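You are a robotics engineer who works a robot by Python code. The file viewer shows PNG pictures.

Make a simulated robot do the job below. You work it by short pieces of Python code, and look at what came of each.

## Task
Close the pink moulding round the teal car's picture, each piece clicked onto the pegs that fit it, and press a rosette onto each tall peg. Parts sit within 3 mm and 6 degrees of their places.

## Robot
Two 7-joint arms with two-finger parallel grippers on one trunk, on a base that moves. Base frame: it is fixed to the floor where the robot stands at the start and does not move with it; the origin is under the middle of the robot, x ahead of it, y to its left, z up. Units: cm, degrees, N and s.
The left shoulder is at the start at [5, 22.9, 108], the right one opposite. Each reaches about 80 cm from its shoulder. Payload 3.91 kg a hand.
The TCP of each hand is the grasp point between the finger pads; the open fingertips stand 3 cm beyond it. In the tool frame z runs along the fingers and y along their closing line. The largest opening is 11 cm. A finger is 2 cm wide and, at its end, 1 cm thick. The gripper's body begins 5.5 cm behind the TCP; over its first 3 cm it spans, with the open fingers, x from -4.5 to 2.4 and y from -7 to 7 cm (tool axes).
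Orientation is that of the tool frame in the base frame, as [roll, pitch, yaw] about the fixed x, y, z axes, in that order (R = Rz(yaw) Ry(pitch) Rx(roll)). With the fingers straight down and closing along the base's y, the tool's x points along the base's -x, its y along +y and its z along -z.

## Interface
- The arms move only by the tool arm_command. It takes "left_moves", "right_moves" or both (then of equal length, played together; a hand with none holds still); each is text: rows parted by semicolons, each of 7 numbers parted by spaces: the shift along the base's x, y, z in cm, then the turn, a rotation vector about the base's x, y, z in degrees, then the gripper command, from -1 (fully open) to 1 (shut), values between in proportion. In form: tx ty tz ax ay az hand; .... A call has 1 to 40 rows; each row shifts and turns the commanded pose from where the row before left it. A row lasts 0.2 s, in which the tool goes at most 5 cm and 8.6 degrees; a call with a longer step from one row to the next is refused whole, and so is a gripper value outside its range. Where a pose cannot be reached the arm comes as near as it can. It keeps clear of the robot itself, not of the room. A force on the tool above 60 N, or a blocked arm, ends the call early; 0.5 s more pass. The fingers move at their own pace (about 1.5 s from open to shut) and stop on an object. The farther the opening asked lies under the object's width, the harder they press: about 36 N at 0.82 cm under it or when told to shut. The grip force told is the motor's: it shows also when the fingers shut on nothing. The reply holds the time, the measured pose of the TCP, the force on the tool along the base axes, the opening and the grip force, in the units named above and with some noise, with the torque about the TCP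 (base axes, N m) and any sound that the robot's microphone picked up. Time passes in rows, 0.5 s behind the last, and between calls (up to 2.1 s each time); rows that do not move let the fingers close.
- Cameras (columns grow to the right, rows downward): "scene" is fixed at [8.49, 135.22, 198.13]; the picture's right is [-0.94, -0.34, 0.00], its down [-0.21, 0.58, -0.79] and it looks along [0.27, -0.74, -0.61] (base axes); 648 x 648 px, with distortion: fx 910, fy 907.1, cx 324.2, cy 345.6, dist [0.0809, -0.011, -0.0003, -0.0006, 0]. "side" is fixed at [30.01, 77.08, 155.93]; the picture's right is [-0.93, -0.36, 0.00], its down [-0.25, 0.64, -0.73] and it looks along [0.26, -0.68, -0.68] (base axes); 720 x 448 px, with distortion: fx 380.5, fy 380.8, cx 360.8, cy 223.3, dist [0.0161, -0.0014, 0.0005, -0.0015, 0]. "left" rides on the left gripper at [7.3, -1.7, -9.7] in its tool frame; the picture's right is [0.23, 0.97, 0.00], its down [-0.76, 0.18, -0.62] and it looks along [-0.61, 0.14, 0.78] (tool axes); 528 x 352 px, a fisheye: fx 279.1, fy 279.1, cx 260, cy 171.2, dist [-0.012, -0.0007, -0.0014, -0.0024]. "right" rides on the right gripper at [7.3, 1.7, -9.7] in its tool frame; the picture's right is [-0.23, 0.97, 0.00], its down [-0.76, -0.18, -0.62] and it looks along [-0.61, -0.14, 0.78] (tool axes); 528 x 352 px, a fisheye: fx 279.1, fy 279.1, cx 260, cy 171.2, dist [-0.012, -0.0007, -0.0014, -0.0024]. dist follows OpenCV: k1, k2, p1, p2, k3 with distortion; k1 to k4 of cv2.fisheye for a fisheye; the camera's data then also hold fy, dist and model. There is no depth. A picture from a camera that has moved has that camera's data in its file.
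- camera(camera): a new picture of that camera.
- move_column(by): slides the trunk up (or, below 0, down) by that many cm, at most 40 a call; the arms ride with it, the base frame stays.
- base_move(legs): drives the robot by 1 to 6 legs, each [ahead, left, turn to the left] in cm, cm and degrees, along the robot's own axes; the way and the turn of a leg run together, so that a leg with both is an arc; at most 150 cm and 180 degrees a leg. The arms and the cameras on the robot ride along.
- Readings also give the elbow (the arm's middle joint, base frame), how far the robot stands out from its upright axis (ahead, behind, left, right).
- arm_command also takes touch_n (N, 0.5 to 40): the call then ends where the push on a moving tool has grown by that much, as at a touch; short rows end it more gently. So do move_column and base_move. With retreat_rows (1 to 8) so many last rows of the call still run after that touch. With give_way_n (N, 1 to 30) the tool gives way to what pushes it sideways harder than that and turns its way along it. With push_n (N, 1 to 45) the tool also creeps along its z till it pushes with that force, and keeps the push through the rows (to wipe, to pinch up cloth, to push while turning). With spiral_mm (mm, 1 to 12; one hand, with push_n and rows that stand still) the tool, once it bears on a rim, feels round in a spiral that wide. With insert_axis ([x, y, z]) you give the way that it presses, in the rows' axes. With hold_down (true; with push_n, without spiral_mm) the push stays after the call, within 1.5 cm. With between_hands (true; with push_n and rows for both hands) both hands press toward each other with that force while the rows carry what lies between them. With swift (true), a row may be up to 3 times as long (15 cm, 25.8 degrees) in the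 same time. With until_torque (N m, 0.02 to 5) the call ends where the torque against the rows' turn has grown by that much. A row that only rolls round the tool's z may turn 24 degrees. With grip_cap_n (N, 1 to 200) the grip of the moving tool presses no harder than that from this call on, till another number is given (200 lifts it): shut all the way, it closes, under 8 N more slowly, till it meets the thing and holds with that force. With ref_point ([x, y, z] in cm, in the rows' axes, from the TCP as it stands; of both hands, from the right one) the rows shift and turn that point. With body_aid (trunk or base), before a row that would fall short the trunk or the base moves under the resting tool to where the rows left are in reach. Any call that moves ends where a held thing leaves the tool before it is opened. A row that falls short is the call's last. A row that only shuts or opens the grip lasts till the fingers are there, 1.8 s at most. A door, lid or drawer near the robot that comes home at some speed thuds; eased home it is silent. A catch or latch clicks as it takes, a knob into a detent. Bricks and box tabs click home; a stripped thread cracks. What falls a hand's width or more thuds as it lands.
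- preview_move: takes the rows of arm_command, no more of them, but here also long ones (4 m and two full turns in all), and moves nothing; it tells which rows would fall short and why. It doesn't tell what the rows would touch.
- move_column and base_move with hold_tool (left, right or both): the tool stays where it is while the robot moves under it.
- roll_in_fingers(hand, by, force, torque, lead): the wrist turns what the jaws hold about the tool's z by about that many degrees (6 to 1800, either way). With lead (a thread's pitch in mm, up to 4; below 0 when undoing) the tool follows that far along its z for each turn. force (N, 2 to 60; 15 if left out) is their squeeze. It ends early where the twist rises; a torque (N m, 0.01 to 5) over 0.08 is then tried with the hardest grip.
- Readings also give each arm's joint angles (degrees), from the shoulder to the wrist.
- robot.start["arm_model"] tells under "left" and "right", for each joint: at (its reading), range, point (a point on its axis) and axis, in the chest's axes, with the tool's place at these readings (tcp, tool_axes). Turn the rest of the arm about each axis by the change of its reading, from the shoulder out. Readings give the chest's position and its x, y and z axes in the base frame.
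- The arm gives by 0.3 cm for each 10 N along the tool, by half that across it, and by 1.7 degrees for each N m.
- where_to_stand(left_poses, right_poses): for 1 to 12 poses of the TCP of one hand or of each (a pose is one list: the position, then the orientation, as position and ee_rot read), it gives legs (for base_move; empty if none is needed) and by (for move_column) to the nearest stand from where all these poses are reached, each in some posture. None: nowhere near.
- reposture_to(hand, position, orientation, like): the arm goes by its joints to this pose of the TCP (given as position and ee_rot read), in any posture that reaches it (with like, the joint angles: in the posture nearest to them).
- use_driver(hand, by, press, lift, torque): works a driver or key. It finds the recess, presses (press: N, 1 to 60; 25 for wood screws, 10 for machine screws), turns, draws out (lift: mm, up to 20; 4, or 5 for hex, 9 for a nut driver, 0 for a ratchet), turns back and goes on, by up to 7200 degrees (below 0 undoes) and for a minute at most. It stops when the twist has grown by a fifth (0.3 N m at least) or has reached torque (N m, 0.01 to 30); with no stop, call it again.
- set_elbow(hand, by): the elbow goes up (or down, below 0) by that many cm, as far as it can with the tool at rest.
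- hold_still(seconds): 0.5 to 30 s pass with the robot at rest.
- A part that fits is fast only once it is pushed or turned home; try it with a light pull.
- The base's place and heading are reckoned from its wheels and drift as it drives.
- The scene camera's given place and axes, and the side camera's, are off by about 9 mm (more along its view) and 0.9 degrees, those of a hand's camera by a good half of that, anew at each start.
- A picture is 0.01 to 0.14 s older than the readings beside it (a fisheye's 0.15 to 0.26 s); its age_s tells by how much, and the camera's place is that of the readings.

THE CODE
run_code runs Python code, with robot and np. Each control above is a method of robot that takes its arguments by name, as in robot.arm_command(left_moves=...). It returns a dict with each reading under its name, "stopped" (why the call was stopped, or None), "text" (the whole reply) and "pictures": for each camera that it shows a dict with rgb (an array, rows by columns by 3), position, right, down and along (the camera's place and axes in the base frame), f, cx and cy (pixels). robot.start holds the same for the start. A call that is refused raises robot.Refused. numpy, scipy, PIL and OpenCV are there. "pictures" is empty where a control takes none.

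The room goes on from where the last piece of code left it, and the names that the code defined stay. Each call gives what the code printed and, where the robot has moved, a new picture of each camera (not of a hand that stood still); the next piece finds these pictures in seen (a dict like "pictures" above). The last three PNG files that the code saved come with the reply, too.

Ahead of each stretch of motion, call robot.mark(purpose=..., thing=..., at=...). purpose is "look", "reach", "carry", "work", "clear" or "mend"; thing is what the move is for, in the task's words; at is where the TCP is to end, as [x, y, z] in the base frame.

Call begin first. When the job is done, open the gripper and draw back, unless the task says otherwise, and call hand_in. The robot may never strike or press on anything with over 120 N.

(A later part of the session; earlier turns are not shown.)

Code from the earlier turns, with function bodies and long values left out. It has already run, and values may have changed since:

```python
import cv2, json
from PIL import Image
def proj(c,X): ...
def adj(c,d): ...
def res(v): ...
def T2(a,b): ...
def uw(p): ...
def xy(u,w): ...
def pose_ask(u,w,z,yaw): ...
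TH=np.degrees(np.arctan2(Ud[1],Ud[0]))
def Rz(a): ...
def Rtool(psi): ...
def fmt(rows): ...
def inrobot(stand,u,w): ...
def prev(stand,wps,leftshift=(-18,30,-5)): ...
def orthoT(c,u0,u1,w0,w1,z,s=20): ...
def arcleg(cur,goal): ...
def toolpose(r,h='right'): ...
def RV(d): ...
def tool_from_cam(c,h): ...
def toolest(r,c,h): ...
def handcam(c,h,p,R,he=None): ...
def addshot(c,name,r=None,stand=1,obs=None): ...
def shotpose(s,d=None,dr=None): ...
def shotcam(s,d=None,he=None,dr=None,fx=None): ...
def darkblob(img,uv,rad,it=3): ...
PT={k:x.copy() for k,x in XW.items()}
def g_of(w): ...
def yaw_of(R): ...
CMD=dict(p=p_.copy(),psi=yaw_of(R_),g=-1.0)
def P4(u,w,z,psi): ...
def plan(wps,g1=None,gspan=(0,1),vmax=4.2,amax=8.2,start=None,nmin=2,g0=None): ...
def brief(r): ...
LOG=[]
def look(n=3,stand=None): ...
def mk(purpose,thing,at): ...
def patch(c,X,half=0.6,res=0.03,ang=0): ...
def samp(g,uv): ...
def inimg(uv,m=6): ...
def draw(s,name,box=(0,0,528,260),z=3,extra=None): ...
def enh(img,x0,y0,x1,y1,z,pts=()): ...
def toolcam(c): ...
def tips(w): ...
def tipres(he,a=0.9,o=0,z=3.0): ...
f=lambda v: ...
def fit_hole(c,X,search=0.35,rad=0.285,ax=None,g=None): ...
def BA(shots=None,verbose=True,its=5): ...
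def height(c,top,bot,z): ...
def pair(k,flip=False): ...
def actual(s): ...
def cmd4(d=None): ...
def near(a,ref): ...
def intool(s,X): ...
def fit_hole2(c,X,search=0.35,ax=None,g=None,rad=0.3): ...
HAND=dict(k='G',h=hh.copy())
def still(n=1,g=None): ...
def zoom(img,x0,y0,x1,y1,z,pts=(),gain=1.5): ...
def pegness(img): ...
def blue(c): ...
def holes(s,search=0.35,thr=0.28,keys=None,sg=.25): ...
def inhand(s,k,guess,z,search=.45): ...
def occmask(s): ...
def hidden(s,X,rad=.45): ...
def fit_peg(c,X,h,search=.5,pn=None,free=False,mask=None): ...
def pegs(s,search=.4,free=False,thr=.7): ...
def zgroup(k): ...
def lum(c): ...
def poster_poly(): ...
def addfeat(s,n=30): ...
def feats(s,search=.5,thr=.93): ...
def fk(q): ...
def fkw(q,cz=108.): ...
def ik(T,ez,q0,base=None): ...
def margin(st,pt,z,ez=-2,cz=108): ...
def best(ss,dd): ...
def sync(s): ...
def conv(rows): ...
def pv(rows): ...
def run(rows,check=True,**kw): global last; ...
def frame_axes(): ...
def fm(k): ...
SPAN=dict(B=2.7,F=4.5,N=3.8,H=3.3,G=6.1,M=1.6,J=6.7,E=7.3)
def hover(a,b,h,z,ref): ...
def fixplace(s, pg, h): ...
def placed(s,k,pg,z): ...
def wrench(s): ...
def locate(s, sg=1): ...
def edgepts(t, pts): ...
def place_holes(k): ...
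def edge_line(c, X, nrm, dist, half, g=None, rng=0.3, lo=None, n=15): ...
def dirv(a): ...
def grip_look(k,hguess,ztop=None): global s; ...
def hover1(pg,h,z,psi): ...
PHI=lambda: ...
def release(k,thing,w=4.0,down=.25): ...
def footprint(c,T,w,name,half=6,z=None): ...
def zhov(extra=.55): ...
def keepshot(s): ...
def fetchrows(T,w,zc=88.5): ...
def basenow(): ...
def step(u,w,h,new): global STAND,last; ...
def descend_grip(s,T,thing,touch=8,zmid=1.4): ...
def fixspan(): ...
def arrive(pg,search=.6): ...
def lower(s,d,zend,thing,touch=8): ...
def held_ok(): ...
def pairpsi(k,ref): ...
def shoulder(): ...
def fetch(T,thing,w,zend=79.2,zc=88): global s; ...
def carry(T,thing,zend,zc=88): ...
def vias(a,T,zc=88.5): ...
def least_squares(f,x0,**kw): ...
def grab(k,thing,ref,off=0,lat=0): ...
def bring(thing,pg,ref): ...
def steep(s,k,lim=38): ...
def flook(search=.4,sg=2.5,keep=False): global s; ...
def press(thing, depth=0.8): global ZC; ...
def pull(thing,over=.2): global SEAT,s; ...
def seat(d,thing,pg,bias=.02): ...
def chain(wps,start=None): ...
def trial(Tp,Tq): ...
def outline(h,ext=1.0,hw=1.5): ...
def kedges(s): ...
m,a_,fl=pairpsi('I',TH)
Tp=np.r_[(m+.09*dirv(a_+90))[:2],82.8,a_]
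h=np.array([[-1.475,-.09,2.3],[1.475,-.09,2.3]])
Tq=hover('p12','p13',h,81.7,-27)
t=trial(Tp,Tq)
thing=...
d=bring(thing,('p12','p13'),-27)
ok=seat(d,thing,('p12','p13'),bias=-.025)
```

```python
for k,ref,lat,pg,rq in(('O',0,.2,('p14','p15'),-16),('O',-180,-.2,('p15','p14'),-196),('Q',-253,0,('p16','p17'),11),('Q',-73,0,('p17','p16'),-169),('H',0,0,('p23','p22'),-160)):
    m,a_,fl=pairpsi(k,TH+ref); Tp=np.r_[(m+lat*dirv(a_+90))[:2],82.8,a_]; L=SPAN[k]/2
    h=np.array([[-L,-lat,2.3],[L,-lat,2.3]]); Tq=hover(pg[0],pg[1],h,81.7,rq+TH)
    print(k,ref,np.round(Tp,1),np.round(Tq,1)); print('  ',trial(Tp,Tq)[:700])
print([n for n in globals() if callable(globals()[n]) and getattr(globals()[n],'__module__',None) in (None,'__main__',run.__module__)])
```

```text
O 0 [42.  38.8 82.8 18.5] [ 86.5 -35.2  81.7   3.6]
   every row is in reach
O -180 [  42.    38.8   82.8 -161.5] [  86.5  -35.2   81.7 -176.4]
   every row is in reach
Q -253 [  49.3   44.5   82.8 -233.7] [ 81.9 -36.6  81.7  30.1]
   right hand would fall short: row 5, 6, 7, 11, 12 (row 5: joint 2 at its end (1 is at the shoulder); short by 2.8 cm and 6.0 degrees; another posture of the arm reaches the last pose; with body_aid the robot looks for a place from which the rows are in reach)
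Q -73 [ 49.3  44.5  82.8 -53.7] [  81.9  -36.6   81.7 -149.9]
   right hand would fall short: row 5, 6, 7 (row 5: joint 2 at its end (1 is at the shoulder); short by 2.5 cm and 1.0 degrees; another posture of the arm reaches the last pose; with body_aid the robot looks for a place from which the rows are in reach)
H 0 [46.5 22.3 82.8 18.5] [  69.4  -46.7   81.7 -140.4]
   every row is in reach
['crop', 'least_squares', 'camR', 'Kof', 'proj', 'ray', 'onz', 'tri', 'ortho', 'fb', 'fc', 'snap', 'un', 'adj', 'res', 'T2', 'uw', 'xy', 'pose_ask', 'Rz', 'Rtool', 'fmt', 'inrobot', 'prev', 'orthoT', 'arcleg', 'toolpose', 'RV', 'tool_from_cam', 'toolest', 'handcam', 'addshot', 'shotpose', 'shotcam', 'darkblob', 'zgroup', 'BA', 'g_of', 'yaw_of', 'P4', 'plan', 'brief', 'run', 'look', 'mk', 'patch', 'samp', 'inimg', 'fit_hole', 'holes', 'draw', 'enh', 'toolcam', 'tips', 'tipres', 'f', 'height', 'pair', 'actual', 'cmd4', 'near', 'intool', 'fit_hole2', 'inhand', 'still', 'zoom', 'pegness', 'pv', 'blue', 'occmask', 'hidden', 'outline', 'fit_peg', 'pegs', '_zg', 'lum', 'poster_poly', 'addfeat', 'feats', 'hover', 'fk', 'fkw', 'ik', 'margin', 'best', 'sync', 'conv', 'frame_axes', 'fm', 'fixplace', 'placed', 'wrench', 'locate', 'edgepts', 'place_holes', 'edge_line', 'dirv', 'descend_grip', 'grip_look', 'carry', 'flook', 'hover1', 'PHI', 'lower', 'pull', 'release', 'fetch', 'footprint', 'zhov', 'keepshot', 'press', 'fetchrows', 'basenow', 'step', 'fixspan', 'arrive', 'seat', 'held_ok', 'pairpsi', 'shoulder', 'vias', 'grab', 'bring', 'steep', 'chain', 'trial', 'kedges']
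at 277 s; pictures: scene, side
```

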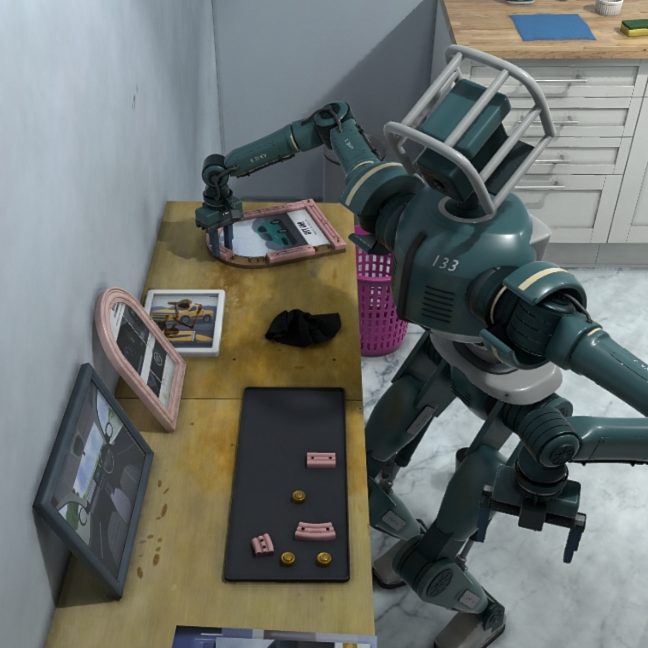

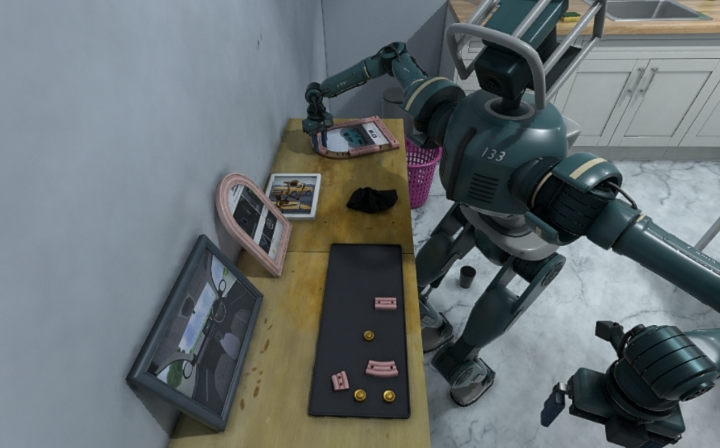

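```python
b=basenow(); st=(*uw(np.r_[b[:2],0])[:2],b[2]-TH); print(np.round(st,2))
PTS={'O':(10.1,22.8),'Q':(18.9,25.75),'H':(8.9,5.7),'R1':(12.8,14.75),'R2':(14.4,28.3),'R3':(8.5,28.4),'o':(27.7,-61.7),'q':(22.9,-61.5),'h':(7.8,-66.95),'p0':(11.18,-88.09),'p11':(34.72,-68.17),'p24':(3.88,-68.4)}
for st_ in (st,(-20,.5,26),(-18.6,-3.5,23),(-18.6,-8,28),(-18.6,-11,32)):
    print(np.round(st_,1),{k:round(float(margin(st_,p,79.5)),1) for k,p in PTS.items()})
U_,W_,H_=np.meshgrid(np.arange(-24,-18.4,.5),np.arange(-24,8,.5),np.arange(5,50,1.),indexing='ij'); G_=(U_.ravel(),W_.ravel(),H_.ravel())
MM={k:margin(G_,p,79.5) for k,p in PTS.items()}
for ks in (list(PTS),['Q','q','H','h','R2','R3','p24','p11','R1'],['Q','q','R2','R3','p24','p11','R1'],['Q','q','R2','R3','p11','R1','p0'],['O','o','Q','q','H','h','R2','R3','p24','p11','R1']):
    m_=np.min([MM[k] for k in ks],0); i=m_.argmax(); print(ks,[float(x[i]) for x in G_],round(m_[i],1),{k:round(float(MM[k][i]),1) for k in ks})
```

```text
[-19.04 -16.22  32.53]
[-19.  -16.2  32.5] {'O': -1.3, 'Q': -4.8, 'H': 9.4, 'R1': 5.3, 'R2': -6.3, 'R3': -8.1, 'o': 8.9, 'q': 5.9, 'h': -3.3, 'p0': 1.8, 'p11': 7.3, 'p24': -5.3}
[-20.    0.5  26. ] {'O': 7.3, 'Q': 6.9, 'H': 16.5, 'R1': 12.5, 'R2': 4.8, 'R3': 3.6, 'o': 3.7, 'q': 6.6, 'h': 5.0, 'p0': -13.3, 'p11': -5.6, 'p24': 3.8}
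[-18.6  -3.5  23. ] {'O': 3.4, 'Q': 2.5, 'H': 12.6, 'R1': 8.7, 'R2': 0.3, 'R3': -0.5, 'o': 7.6, 'q': 10.7, 'h': 3.9, 'p0': -8.6, 'p11': -1.7, 'p24': 2.5}
[-18.6  -8.   28. ] {'O': 2.7, 'Q': 1.5, 'H': 11.8, 'R1': 8.1, 'R2': -1.0, 'R3': -1.6, 'o': 11.1, 'q': 8.2, 'h': 0.4, 'p0': -5.1, 'p11': 1.7, 'p24': -1.2}
[-18.6 -11.   32. ] {'O': 2.6, 'Q': 0.9, 'H': 11.7, 'R1': 8.1, 'R2': -1.8, 'R3': -2.3, 'o': 8.9, 'q': 6.0, 'h': -2.1, 'p0': -3.0, 'p11': 3.9, 'p24': -3.8}
['O', 'Q', 'H', 'R1', 'R2', 'R3', 'o', 'q', 'h', 'p0', 'p11', 'p24'] [-19.5, -11.0, 31.0] -3.0 {'O': 2.3, 'Q': 0.1, 'H': 11.7, 'R1': 7.9, 'R2': -2.8, 'R3': -2.8, 'o': 10.0, 'q': 7.0, 'h': -1.2, 'p0': -3.0, 'p11': 3.3, 'p24': -2.9}
['Q', 'q', 'H', 'h', 'R2', 'R3', 'p24', 'p11', 'R1'] [-18.5, -5.5, 27.0] -0.2 {'Q': 3.0, 'q': 8.9, 'H': 12.8, 'h': 1.5, 'R2': 0.7, 'R3': -0.2, 'p24': 0.0, 'p11': -0.0, 'R1': 9.1}
['Q', 'q', 'R2', 'R3', 'p24', 'p11', 'R1'] [-18.5, -5.5, 27.0] -0.2 {'Q': 3.0, 'q': 8.9, 'R2': 0.7, 'R3': -0.2, 'p24': 0.0, 'p11': -0.0, 'R1': 9.1}
['Q', 'q', 'R2', 'R3', 'p11', 'R1', 'p0'] [-18.5, -17.0, 45.0] -0.7 {'Q': 0.6, 'q': -0.6, 'R2': -0.7, 'R3': -0.7, 'p11': 7.4, 'R1': 10.4, 'p0': -0.5}
['O', 'o', 'Q', 'q', 'H', 'h', 'R2', 'R3', 'p24', 'p11', 'R1'] [-18.5, -5.5, 27.0] -0.2 {'O': 3.8, 'o': 9.3, 'Q': 3.0, 'q': 8.9, 'H': 12.8, 'h': 1.5, 'R2': 0.7, 'R3': -0.2, 'p24': 0.0, 'p11': -0.0, 'R1': 9.1}
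at 277 s; pictures: none, as the robot has not moved
```

```python
m,a_,fl=pairpsi('H',TH); Tp=np.r_[m[:2],82.8,a_]
release('I',thing,3.8,.2)
thing='last straight piece of the left side'
fetch(Tp,thing,4.3)
step(-20,0.5,26,4)
s=look(); print(holes(s,.9)); BA(); sync(s); draw(s,'a.png')
```

```text
time_s 277.4 | position [91.79, -36.06, 79.84] | ee_rot [-179.9, -0.3, 153.5] | ft_force [0.1, 0.1, 0.2] | wrist_torque [0.01, 0.03, 0.02] | grip_width 3.82 | finger_force 0.0 | joint angles [73.6, 112.7, -100.3, 83.6, -80.1, 66.0, -133.5] | elbow [65.72, -43.61, 110.97]
   > right joints allow a turn about the tool's z of: [310.0, -40.0]
   > stops so far: 1
23 rows [[29.0, -56.0], [26.0, -36.0], [20.0, -16.0]]
time_s 282.5 | position [46.24, 22.38, 82.69] | ee_rot [179.9, -0.1, -161.8] | ft_force [-0.3, 0.3, 0.5] | wrist_torque [-0.01, 0.02, -0.03] | grip_width 4.28 | finger_force 0.0 | joint angles [74.2, 10.0, -86.9, 103.9, -105.0, 93.9, -53.5] | elbow [69.68, 3.32, 100.03]
   > right_mean force: [0.39, -0.02, -0.43]
   > right joints allow a turn about the tool's z of: [230.0, -120.0]
   > stops so far: 1
{'H0': (0.53, [0.01, -0.04]), 'H1': (0.48, [0.01, -0.02]), 'O0': (0.61, [0.03, -0.0]), 'O1': (0.58, [0.05, 0.01]), 'Q0': (0.61, [0.01, -0.0]), 'Q1': (0.62, [0.01, -0.01])}
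FR [ 72.918 -57.412   0.221]
cost 587.9 nobs 1640 right HE [ 0.17 -0.43  0.83  0.34  0.27  0.52] +- [0.02 0.02 0.08 0.03 0.03 0.06]
DR {0: [0.24, 0.19, -0.71], 1: [0.0, 0.0, 0.0], 2: [-0.03, 0.07, -0.28], 101: [-0.06, -0.12, -0.21], 3: [-0.06, -0.06, -0.12], 102: [-0.12, -0.05, -0.13], 103: [-0.06, -0.16, -0.05], 104: [-0.17, 0.06, -0.1], 105: [0.04, 0.14, -0.18], 106: [-0.25, -0.2, 0.05], 107: [0.0, 0.15, -0.22], 108: [-0.1, -0.19, 0.03], 109: [-0.04, 0.06, -0.06], 110: [-0.04, 0.02, -0.09], 111: [0.1, 0.16, -0.25]} Z {'hole': (76.85, 0.08), 'peg': (76.96, 0.08), 'post': (76.73, 0.08), 'tall': (77.35, 0.09), 'block': (76.92, 0.08), 'fhole': (77.72, 0.1), 'fblock': (77.68, 5.0)}
53 right 21 rms 0.22 d [ 0.    0.    0.02 -0.    0.03 -0.  ] []
54 right 6 rms 0.17 d [-0.01  0.02 -0.01 -0.01 -0.02  0.02] []
[27.38 -7.62 51.78] [ 7.46 15.1  -6.41]
time_s 286.5 | position [46.22, 22.64, 82.67] | ee_rot [179.9, -0.1, -161.4] | ft_force [0.8, 0.6, -0.9] | wrist_torque [-0.05, 0.0, -0.01] | grip_width 4.28 | finger_force 0.0 | joint angles [72.4, 32.4, -89.0, 132.7, -106.6, 93.6, -53.5] | elbow [69.56, 3.86, 100.18]
   > stops so far: 1
[21.09, 8.12, 45.4] [-19.67854828   0.82303045]
{'H0': (0.48, [0.09, 0.27]), 'H1': (0.49, [0.09, 0.27]), 'O0': (0.55, [0.03, 0.31]), 'O1': (0.54, [0.03, 0.31]), 'Q0': (0.61, [0.02, 0.35]), 'Q1': (0.64, [0.9, -0.89])}
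FR [ 72.919 -57.412   0.221]
cost 724.6 nobs 1652 right HE [ 0.17 -0.43  0.83  0.34  0.27  0.52] +- [0.02 0.02 0.08 0.03 0.03 0.06]
DR {0: [0.24, 0.19, -0.71], 1: [0.0, 0.0, 0.0], 2: [-0.03, 0.07, -0.28], 101: [-0.06, -0.12, -0.21], 3: [-0.06, -0.06, -0.12], 102: [-0.12, -0.05, -0.13], 103: [-0.06, -0.16, -0.05], 104: [-0.16, 0.07, -0.11], 105: [0.04, 0.14, -0.18], 106: [-0.25, -0.2, 0.05], 107: [-0.0, 0.14, -0.21], 108: [-0.1, -0.19, 0.03], 109: [-0.04, 0.05, -0.06], 110: [-0.04, 0.02, -0.09], 111: [0.1, 0.16, -0.25], 4: [-0.17, -0.25, -0.21]} Z {'hole': (76.86, 0.08), 'peg': (76.96, 0.08), 'post': (76.73, 0.08), 'tall': (77.35, 0.09), 'block': (76.92, 0.08), 'fhole': (77.72, 0.1), 'fblock': (77.68, 5.0)}
54 right 6 rms 0.18 d [-0.02  0.02 -0.   -0.02 -0.02  0.02] []
55 right 6 rms 4.98 d [-0.   -0.   -0.04  0.01 -0.   -0.  ] [('Q1', 12.2)]
at 286 s; pictures: scene, right, left, side, b.png, a.png
```

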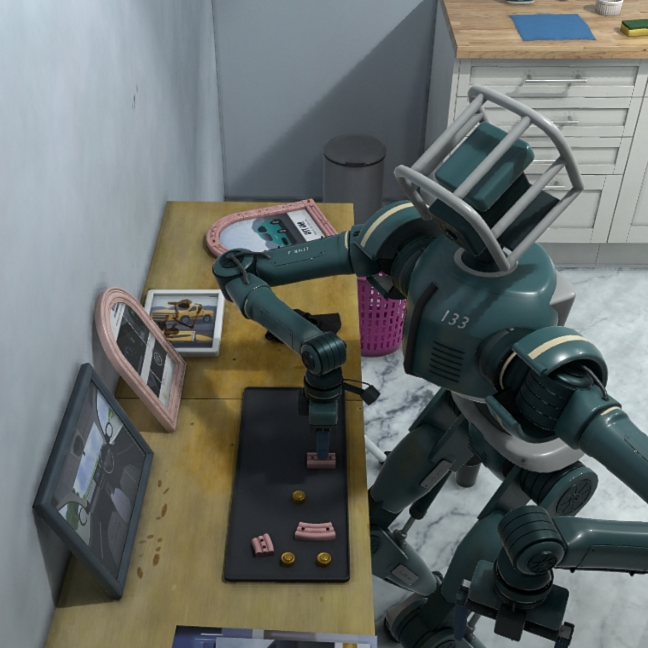

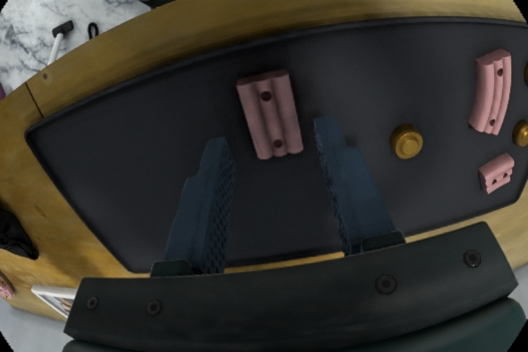

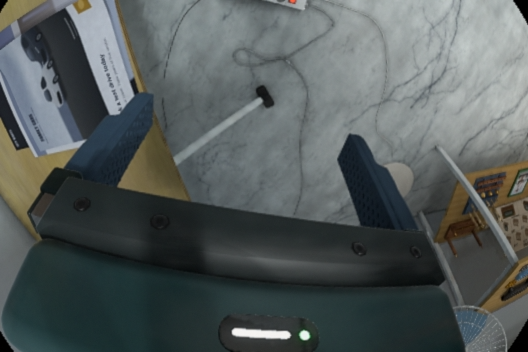

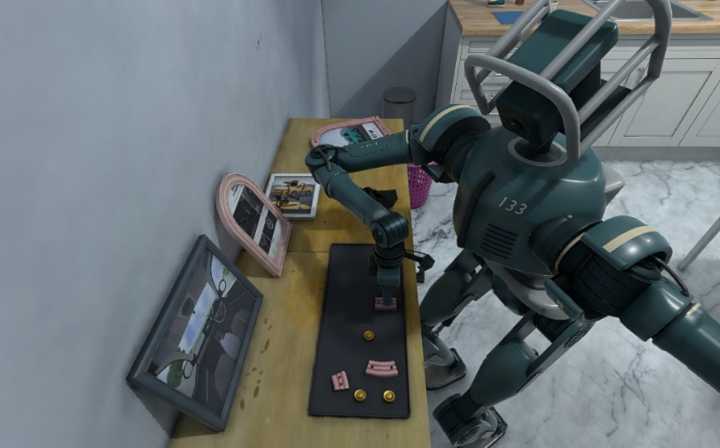

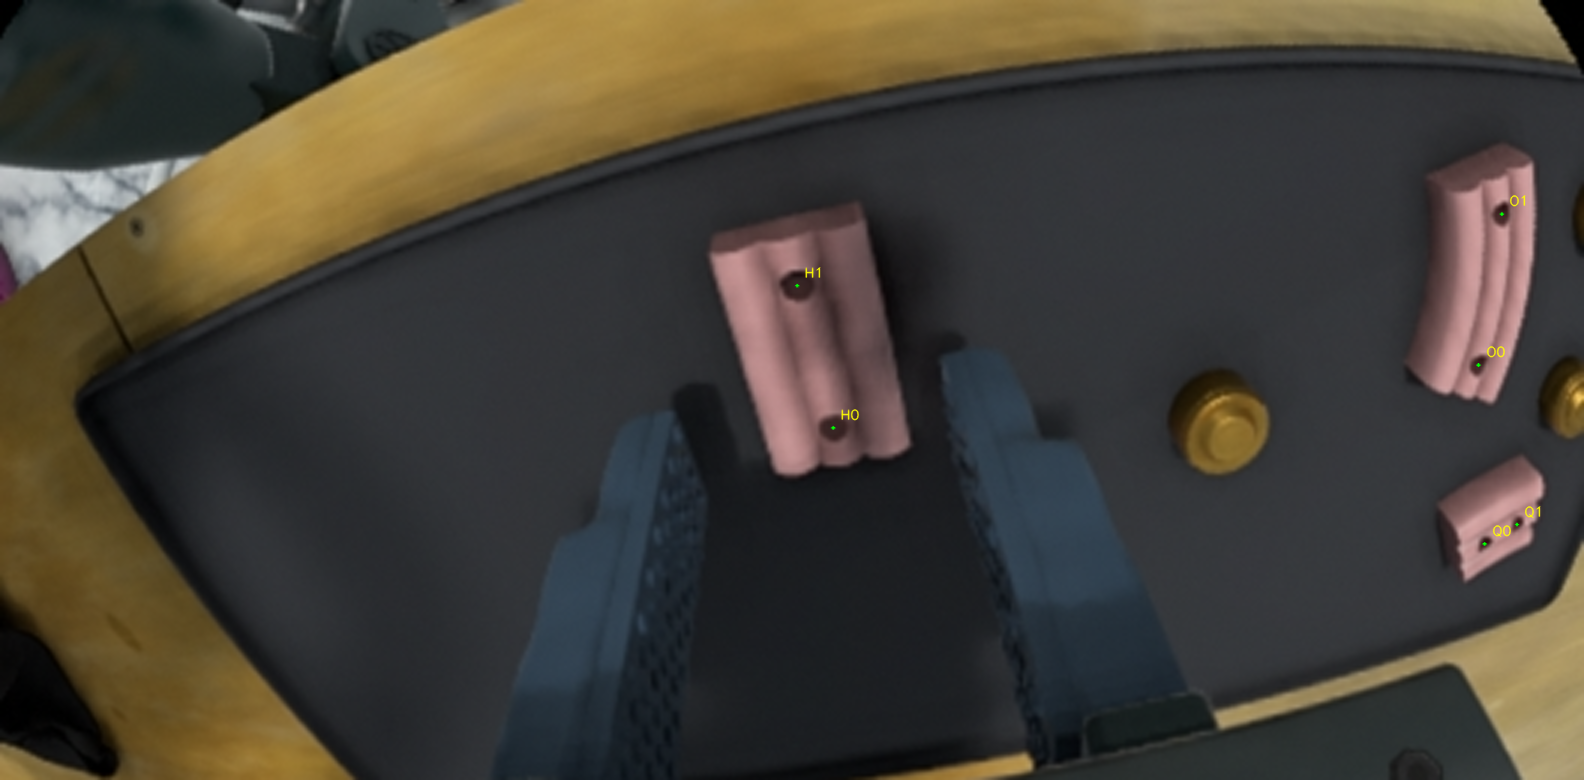

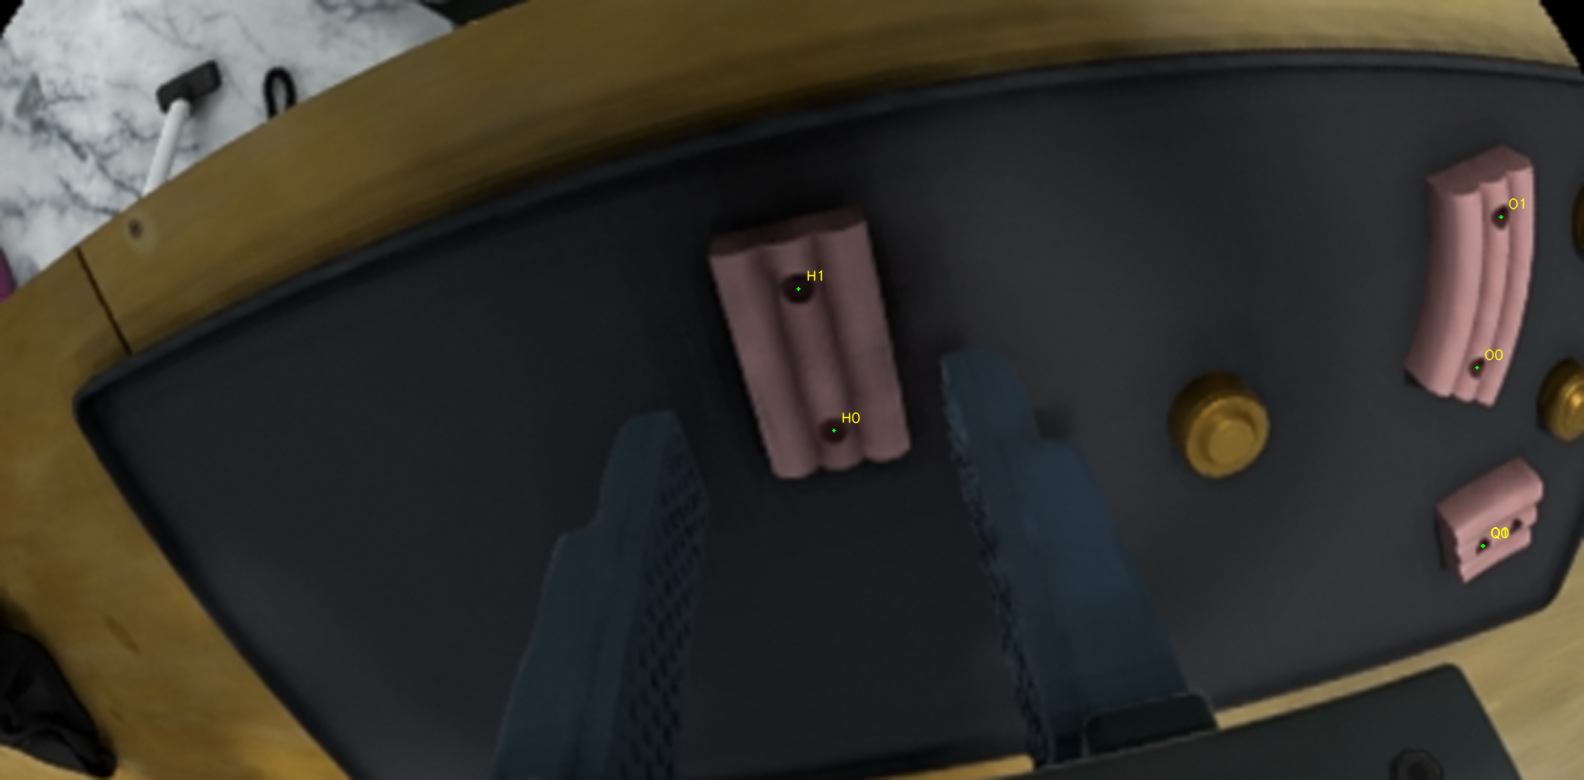

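```python
s['obs'].pop('Q1'); print(holes(s,.25)); BA(); sync(s)
LSTEP=len(LOG)-1
def basenow():
    L_=[l[1] for l in LOG[max(LSTEP,len(LOG)-8):]]; return np.array([np.mean([(np.array(l['robot x, y, heading'][:2])+l['chest position'][:2])/2 for l in L_],0).tolist()+[np.mean([np.degrees(np.arctan2(l['chest axes'][0][1],l['chest axes'][0][0])) for l in L_])]])[0]
print(basenow(), uw(shoulder()))
h=np.array([[-1.65,0,2.3],[1.65,0,2.3]]); Tq=hover('p23','p22',h,81.7,-140)
a=cmd4(); print(pv(chain([a-[0,0,3.6,0],a]+vias(a,Tq,88)+[Tq,np.r_[Tq[:2],79.2,Tq[3]]])), np.round(uw(np.array(vias(a,Tq,88))),1))
```

```text
{'H0': (0.53, [0.0, -0.0]), 'H1': (0.53, [0.01, 0.0]), 'O0': (0.6, [-0.02, -0.0]), 'O1': (0.58, [-0.01, 0.01]), 'Q0': (0.61, [-0.04, 0.02]), 'Q1': (0.61, [-0.06, 0.02])}
FR [ 72.919 -57.412   0.222]
cost 587.9 nobs 1652 right HE [ 0.17 -0.43  0.83  0.34  0.27  0.52] +- [0.02 0.02 0.08 0.03 0.03 0.06]
DR {0: [0.24, 0.19, -0.71], 1: [0.0, 0.0, 0.0], 2: [-0.03, 0.07, -0.28], 101: [-0.06, -0.12, -0.21], 3: [-0.06, -0.06, -0.12], 102: [-0.12, -0.05, -0.13], 103: [-0.06, -0.16, -0.05], 104: [-0.16, 0.07, -0.11], 105: [0.04, 0.14, -0.18], 106: [-0.25, -0.2, 0.05], 107: [-0.0, 0.14, -0.21], 108: [-0.1, -0.19, 0.03], 109: [-0.04, 0.05, -0.06], 110: [-0.04, 0.02, -0.09], 111: [0.1, 0.16, -0.25], 4: [-0.22, -0.16, -0.33]} Z {'hole': (76.85, 0.08), 'peg': (76.96, 0.08), 'post': (76.73, 0.08), 'tall': (77.35, 0.09), 'block': (76.92, 0.08), 'fhole': (77.72, 0.1), 'fblock': (77.68, 5.0)}
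54 right 6 rms 0.16 d [-0.01  0.02 -0.01 -0.01 -0.02  0.02] []
55 right 6 rms 0.12 d [-0.   -0.   -0.03 -0.02 -0.02 -0.  ] []
[21.12        8.19       45.47806145] [ -5.12596604 -17.56710444]
every row is in reach [[ 20.   -0.6]
 [ 26.  -20.6]
 [ 22.  -42.6]]
at 286 s; pictures: scene, side
```

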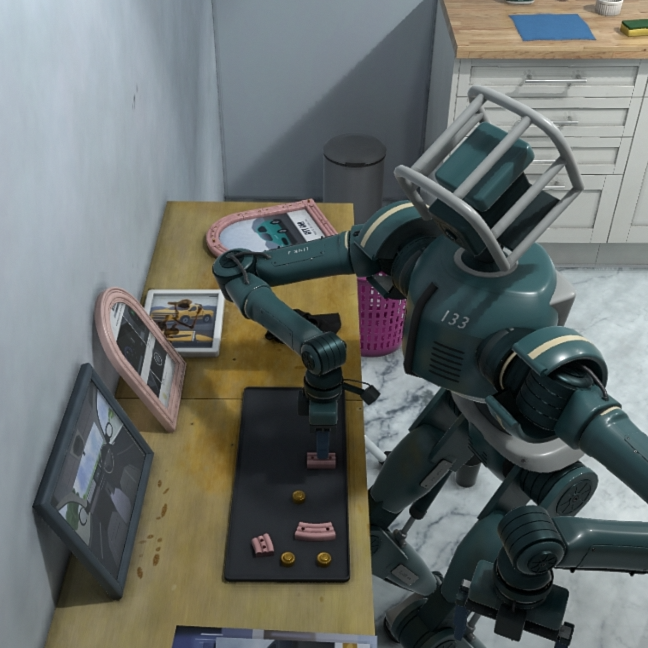

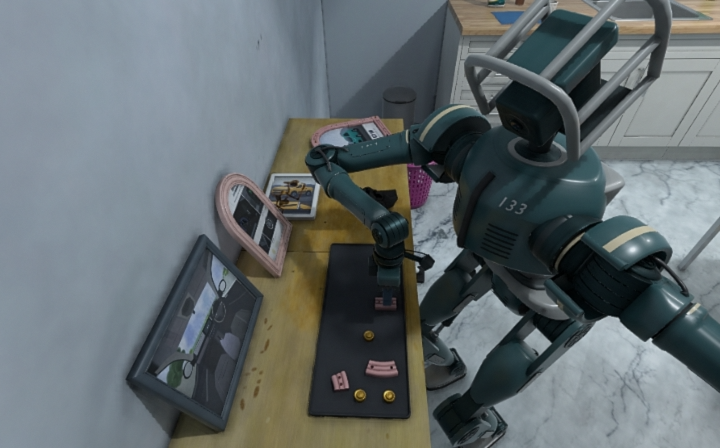

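```python
grab('H',thing,TH,0,0)
T=hover('p23','p22',HAND['h'],zhov(.6),-140); carry(T,thing,79.9); d=arrive(('p23','p22'),.9)
```

```text
time_s 288.9 | position [46.49, 22.63, 79.04] | ee_rot [179.9, -0.1, -161.5] | ft_force [-0.5, -0.1, 0.3] | wrist_torque [-0.03, -0.02, 0.01] | grip_width 2.89 | finger_force 35.5 | joint angles [68.8, 32.9, -92.9, 130.1, -112.8, 90.4, -55.5] | elbow [69.24, 3.12, 98.35]
   > right_mean force: [-0.04, 0.12, 0.21]
   > right joints allow a turn about the tool's z of: [240.0, -120.0]
   > stops so far: 1
H [-1.672  0.007  2.335] 0.55 0.32 [279.43 175.76]
H [ 1.658 -0.006  2.335] 0.59 0.33 [264.67 120.36]
1 landmarks; d [ 0.04 -0.01  0.02  0.01 -0.   -0.02] span 3.33 3.3 actual-cmd [ 0.02 -0.14  0.02 -0.27]
25 rows [[20.0, -1.0], [26.0, -21.0], [22.0, -43.0]]
time_s 294.4 | position [69.77, -46.05, 81.62] | ee_rot [179.7, 0.0, 40.1] | ft_force [-0.2, -0.8, -0.6] | wrist_torque [-0.02, 0.0, -0.02] | grip_width 2.89 | finger_force 36.4 | joint angles [82.1, 134.3, -106.8, 73.4, -77.8, 70.0, -58.6] | elbow [43.48, -34.88, 110.57]
   > right_mean force: [0.1, 0.12, -0.35]
   > right joints allow a turn about the tool's z of: [290.0, -110.0]
   > stops so far: 1
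located with 4 points, rms 0.36 d [ 0.31  0.27 -0.14 -0.11 -0.   -0.29]
located with 4 points, rms 0.33 d [ 0.31  0.27 -0.14 -0.1   0.   -0.29]
3 poster points [] {'hG1': (0.47, [-0.02, -0.01])}
FR [ 72.918 -57.41    0.221]
cost 591.7 nobs 1662 right HE [ 0.17 -0.43  0.83  0.35  0.27  0.52] +- [0.02 0.02 0.08 0.03 0.03 0.06]
DR {0: [0.24, 0.19, -0.71], 1: [0.0, 0.0, 0.0], 2: [-0.03, 0.07, -0.28], 101: [-0.06, -0.12, -0.21], 3: [-0.06, -0.06, -0.12], 102: [-0.12, -0.05, -0.13], 103: [-0.06, -0.16, -0.05], 104: [-0.17, 0.06, -0.1], 105: [0.04, 0.14, -0.18], 106: [-0.25, -0.2, 0.05], 107: [0.0, 0.15, -0.22], 108: [-0.1, -0.19, 0.03], 109: [-0.04, 0.05, -0.06], 110: [-0.04, 0.02, -0.09], 111: [0.1, 0.16, -0.25], 4: [-0.21, -0.16, -0.34], 112: [-0.05, -0.05, -0.23]} Z {'hole': (76.85, 0.08), 'peg': (76.97, 0.08), 'post': (76.73, 0.08), 'tall': (77.36, 0.09), 'block': (76.92, 0.08), 'fhole': (77.73, 0.1), 'fblock': (77.68, 5.0)}
56 right 1 rms 0.02 d [ 0.04 -0.01  0.02  0.01 -0.   -0.02] []
57 right 4 rms 0.07 d [-0.   -0.   -0.07  0.02  0.01 -0.  ] []
fix [-0.285 -0.247  0.    -0.477] actual-cmd [ 0.27  0.26 -0.02  0.48]
H [-1.665 -0.008  2.335] 0.53 0.33 [279.13 175.7 ]
H [1.653 0.    2.335] 0.48 0.32 [264.83 120.43]
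at 294 s; pictures: scene, right, side, b.png, a.png
```

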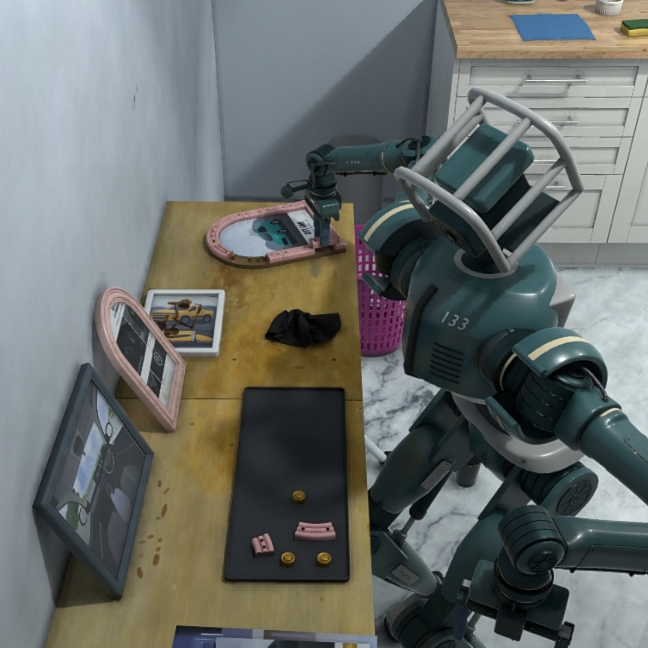

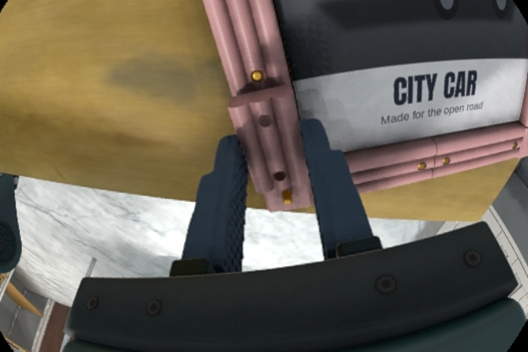

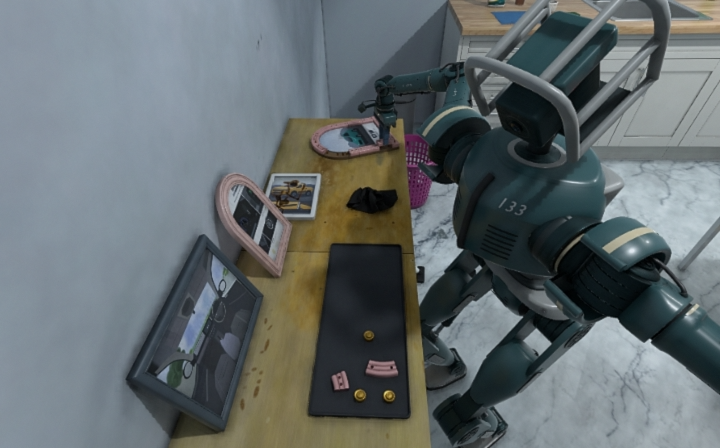

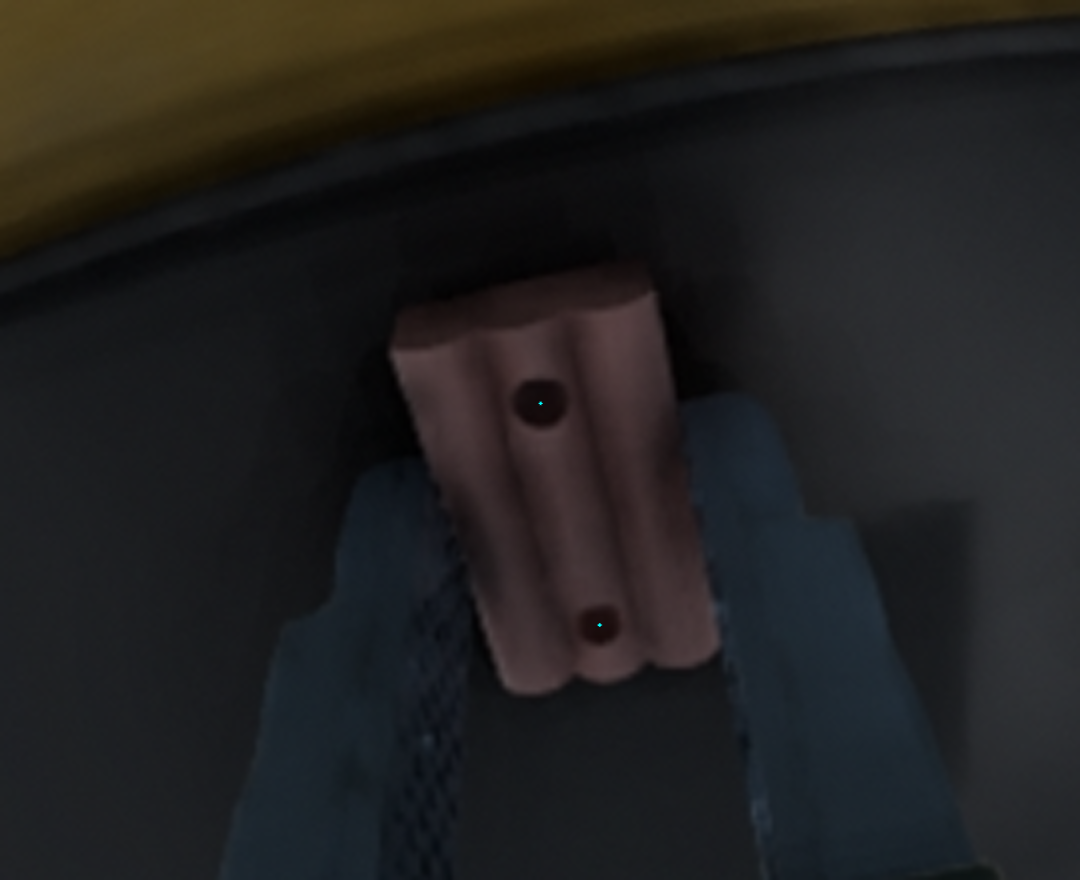

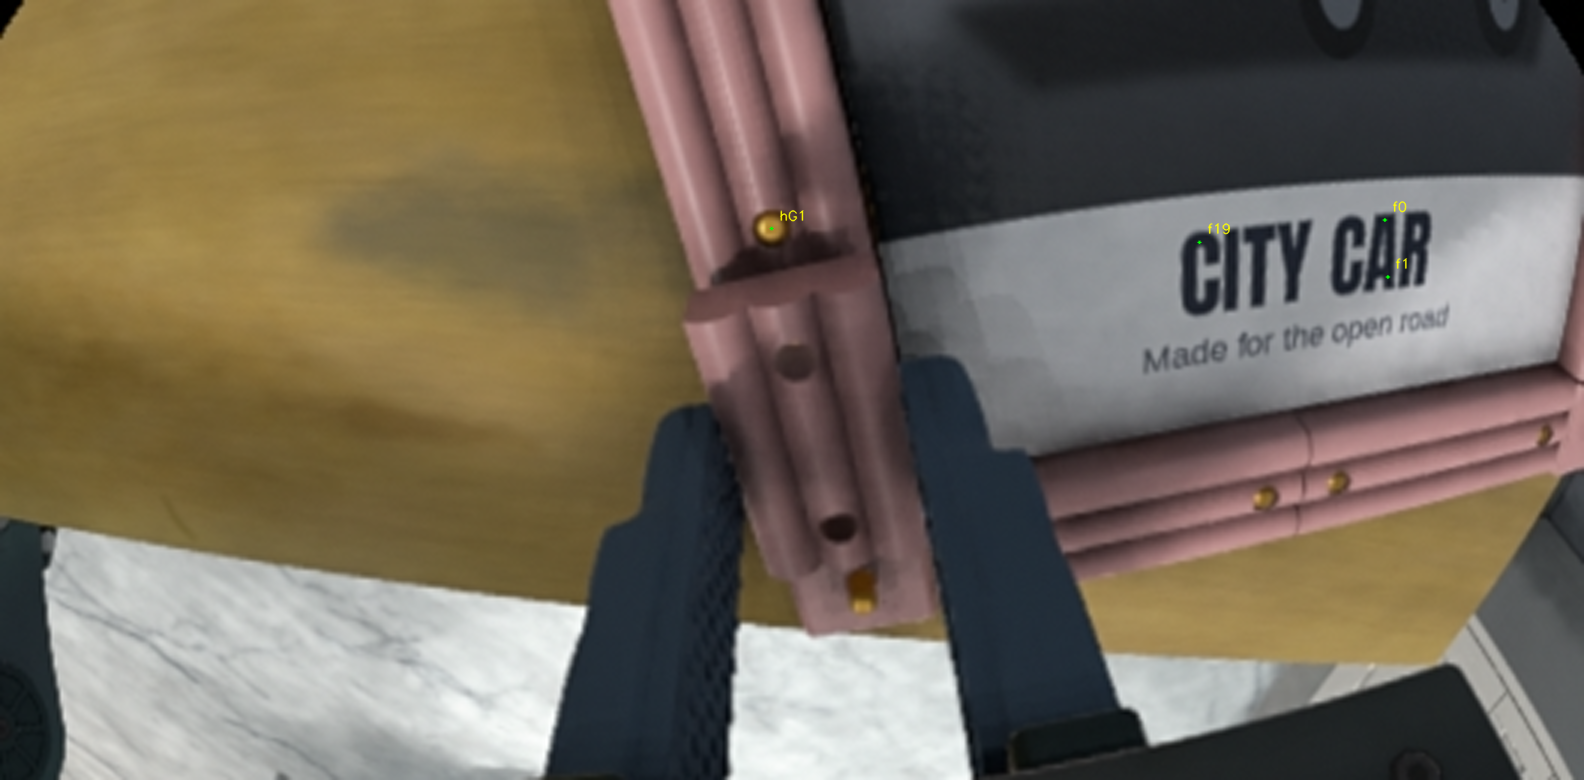

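```python
c=shotcam(s)
Xs=[np.r_[fm('p24')[:2],77.72],np.r_[fm('p24')[:2],78.5]]+[PT[k] for k in('hJ0','hJ1','hE0','hE1','hG1')]
uv=proj(c,np.array(Xs)); print(np.round(uv,1))
def mark_img(c,uv,box,z,name):
    im=cv2.resize(c['rgb'][box[1]:box[3],box[0]:box[2]],None,fx=z,fy=z,interpolation=cv2.INTER_CUBIC)
    for q in uv:
        x,y=(q[0]-box[0]+.5)*z-.5,(q[1]-box[1]+.5)*z-.5; cv2.circle(im,(int(round(x)),int(round(y))),2,(0,255,0),-1)
    Image.fromarray(im).save(name)
ring=lambda X,r,n=16: np.array([X+r*np.array([np.cos(t),np.sin(t),0]) for t in np.linspace(0,2*np.pi,n,endpoint=False)])
uv2=proj(c,np.vstack([ring(Xs[0],.325),ring(Xs[1],.25)]+[ring(X,.325) for X in Xs[2:]]))
mark_img(s['c'],uv2,(250,165,320,220),14,'a.png'); mark_img(s['c'],uv2,(405,130,528,185),10,'b.png'); mark_img(s['c'],uv2,(225,50,300,110),12,'c.png')
```

```text
[[286.5 193.1]
 [287.4 201.7]
 [325.3 186.3]
 [421.6 166.5]
 [446.  160.8]
 [514.2 145.9]
 [256.8  75.7]]
at 294 s; pictures: a.png, b.png, c.png
```

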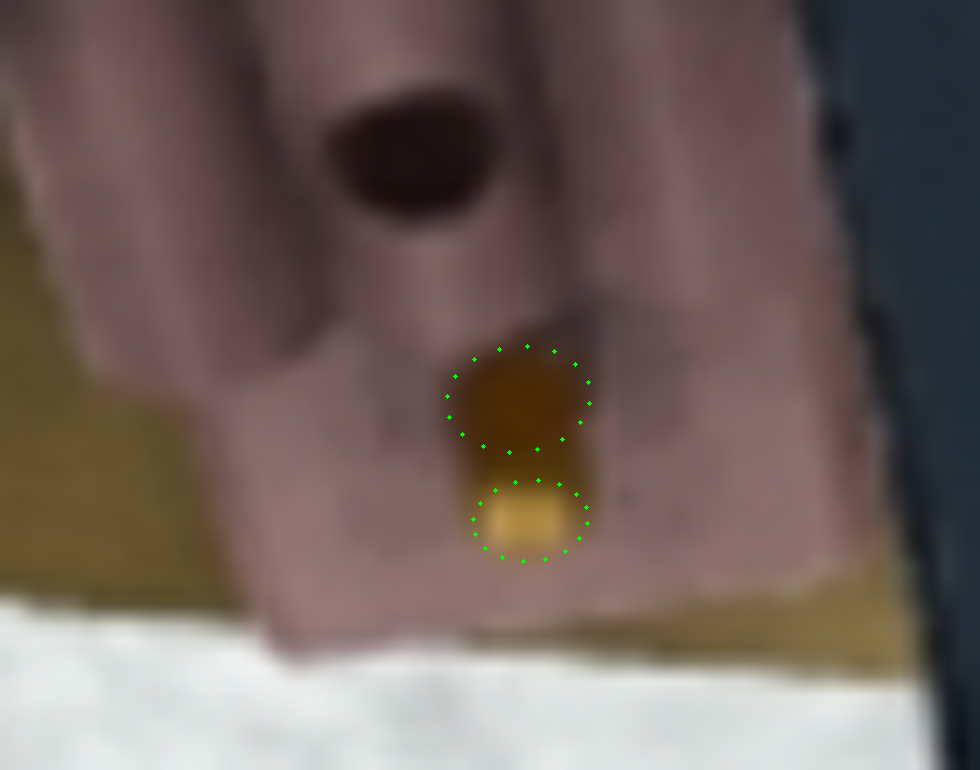

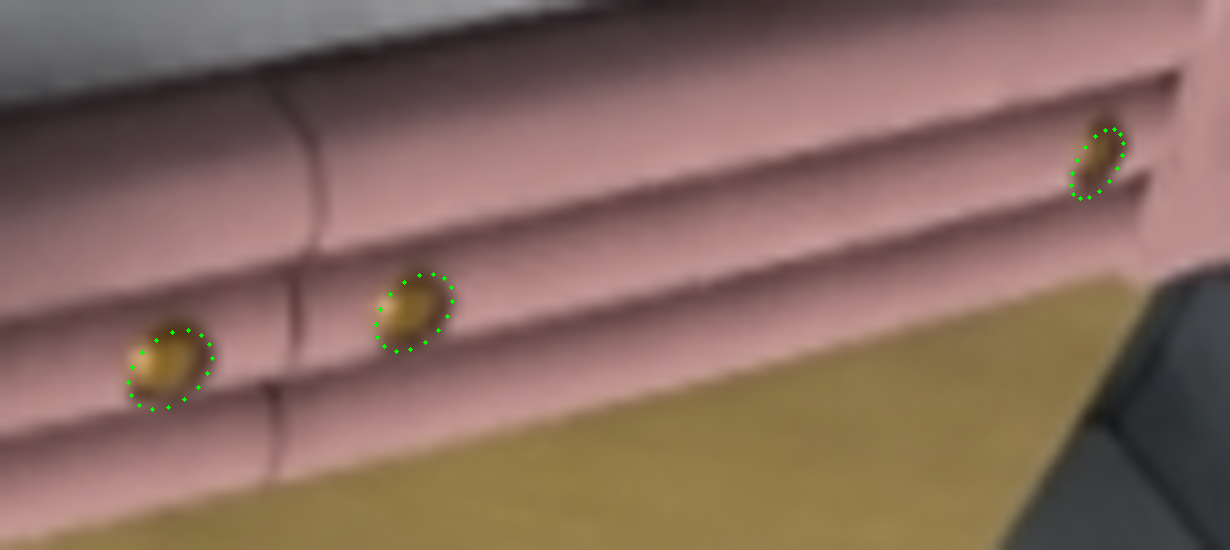

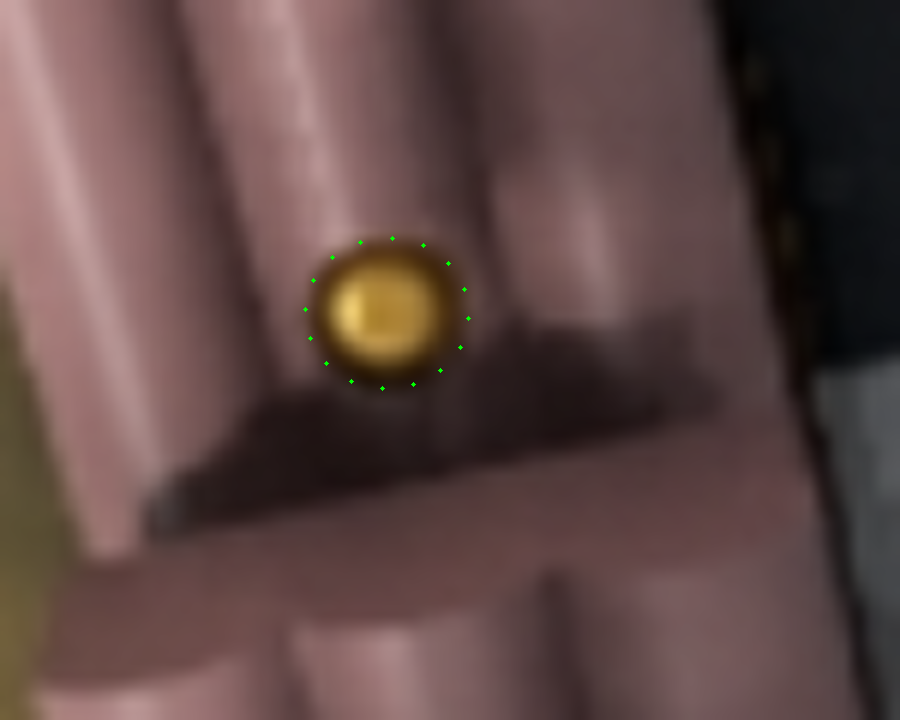

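```python
def approach(d,thing,pg,zb=77.95):
    sync(s); a=cmd4(); z=zb+1.2+HAND['h'][0,2]; dz=min(z-a[2],0); g=CMD['g']
    mk('carry',thing,np.r_[(a+d)[:2],79.9])
    run([[d[0]*f,d[1]*f,dz*f,0,0,d[3]*f,g] for f in(.6,.4)]+still(1))
    flook(sg=3); d=fixplace(s,pg,HAND['h']); R=Rtool(actual(s)[3]); print('z',round(actual(s)[2],2),'fix',np.round(d,3),'in tool',np.round(np.r_[d[:2],0]@R,3)); return d
d=approach(d,thing,('p23','p22'))
```

```text
time_s 295.1 | position [69.56, -46.51, 81.37] | ee_rot [179.6, -0.1, 39.7] | ft_force [0.3, -0.3, 0.0] | wrist_torque [-0.01, -0.03, 0.0] | grip_width 2.89 | finger_force 35.9 | joint angles [82.4, 134.6, -107.4, 73.1, -77.8, 69.7, -58.7] | elbow [43.53, -35.15, 110.03]
   > right joints allow a turn about the tool's z of: [290.0, -110.0]
   > stops so far: 1
located with 5 points, rms 0.11 d [ 0.24  0.36  0.02 -0.02 -0.01 -0.04]
located with 5 points, rms 0.11 d [ 0.24  0.36  0.02 -0.02 -0.01 -0.05]
4 poster points [] {'hG1': (0.58, [0.0, -0.0])}
z 81.51 fix [ 0.012 -0.036  0.     0.045] in tool [-0.013  0.036  0.   ]
at 295 s; pictures: scene, right, side
```

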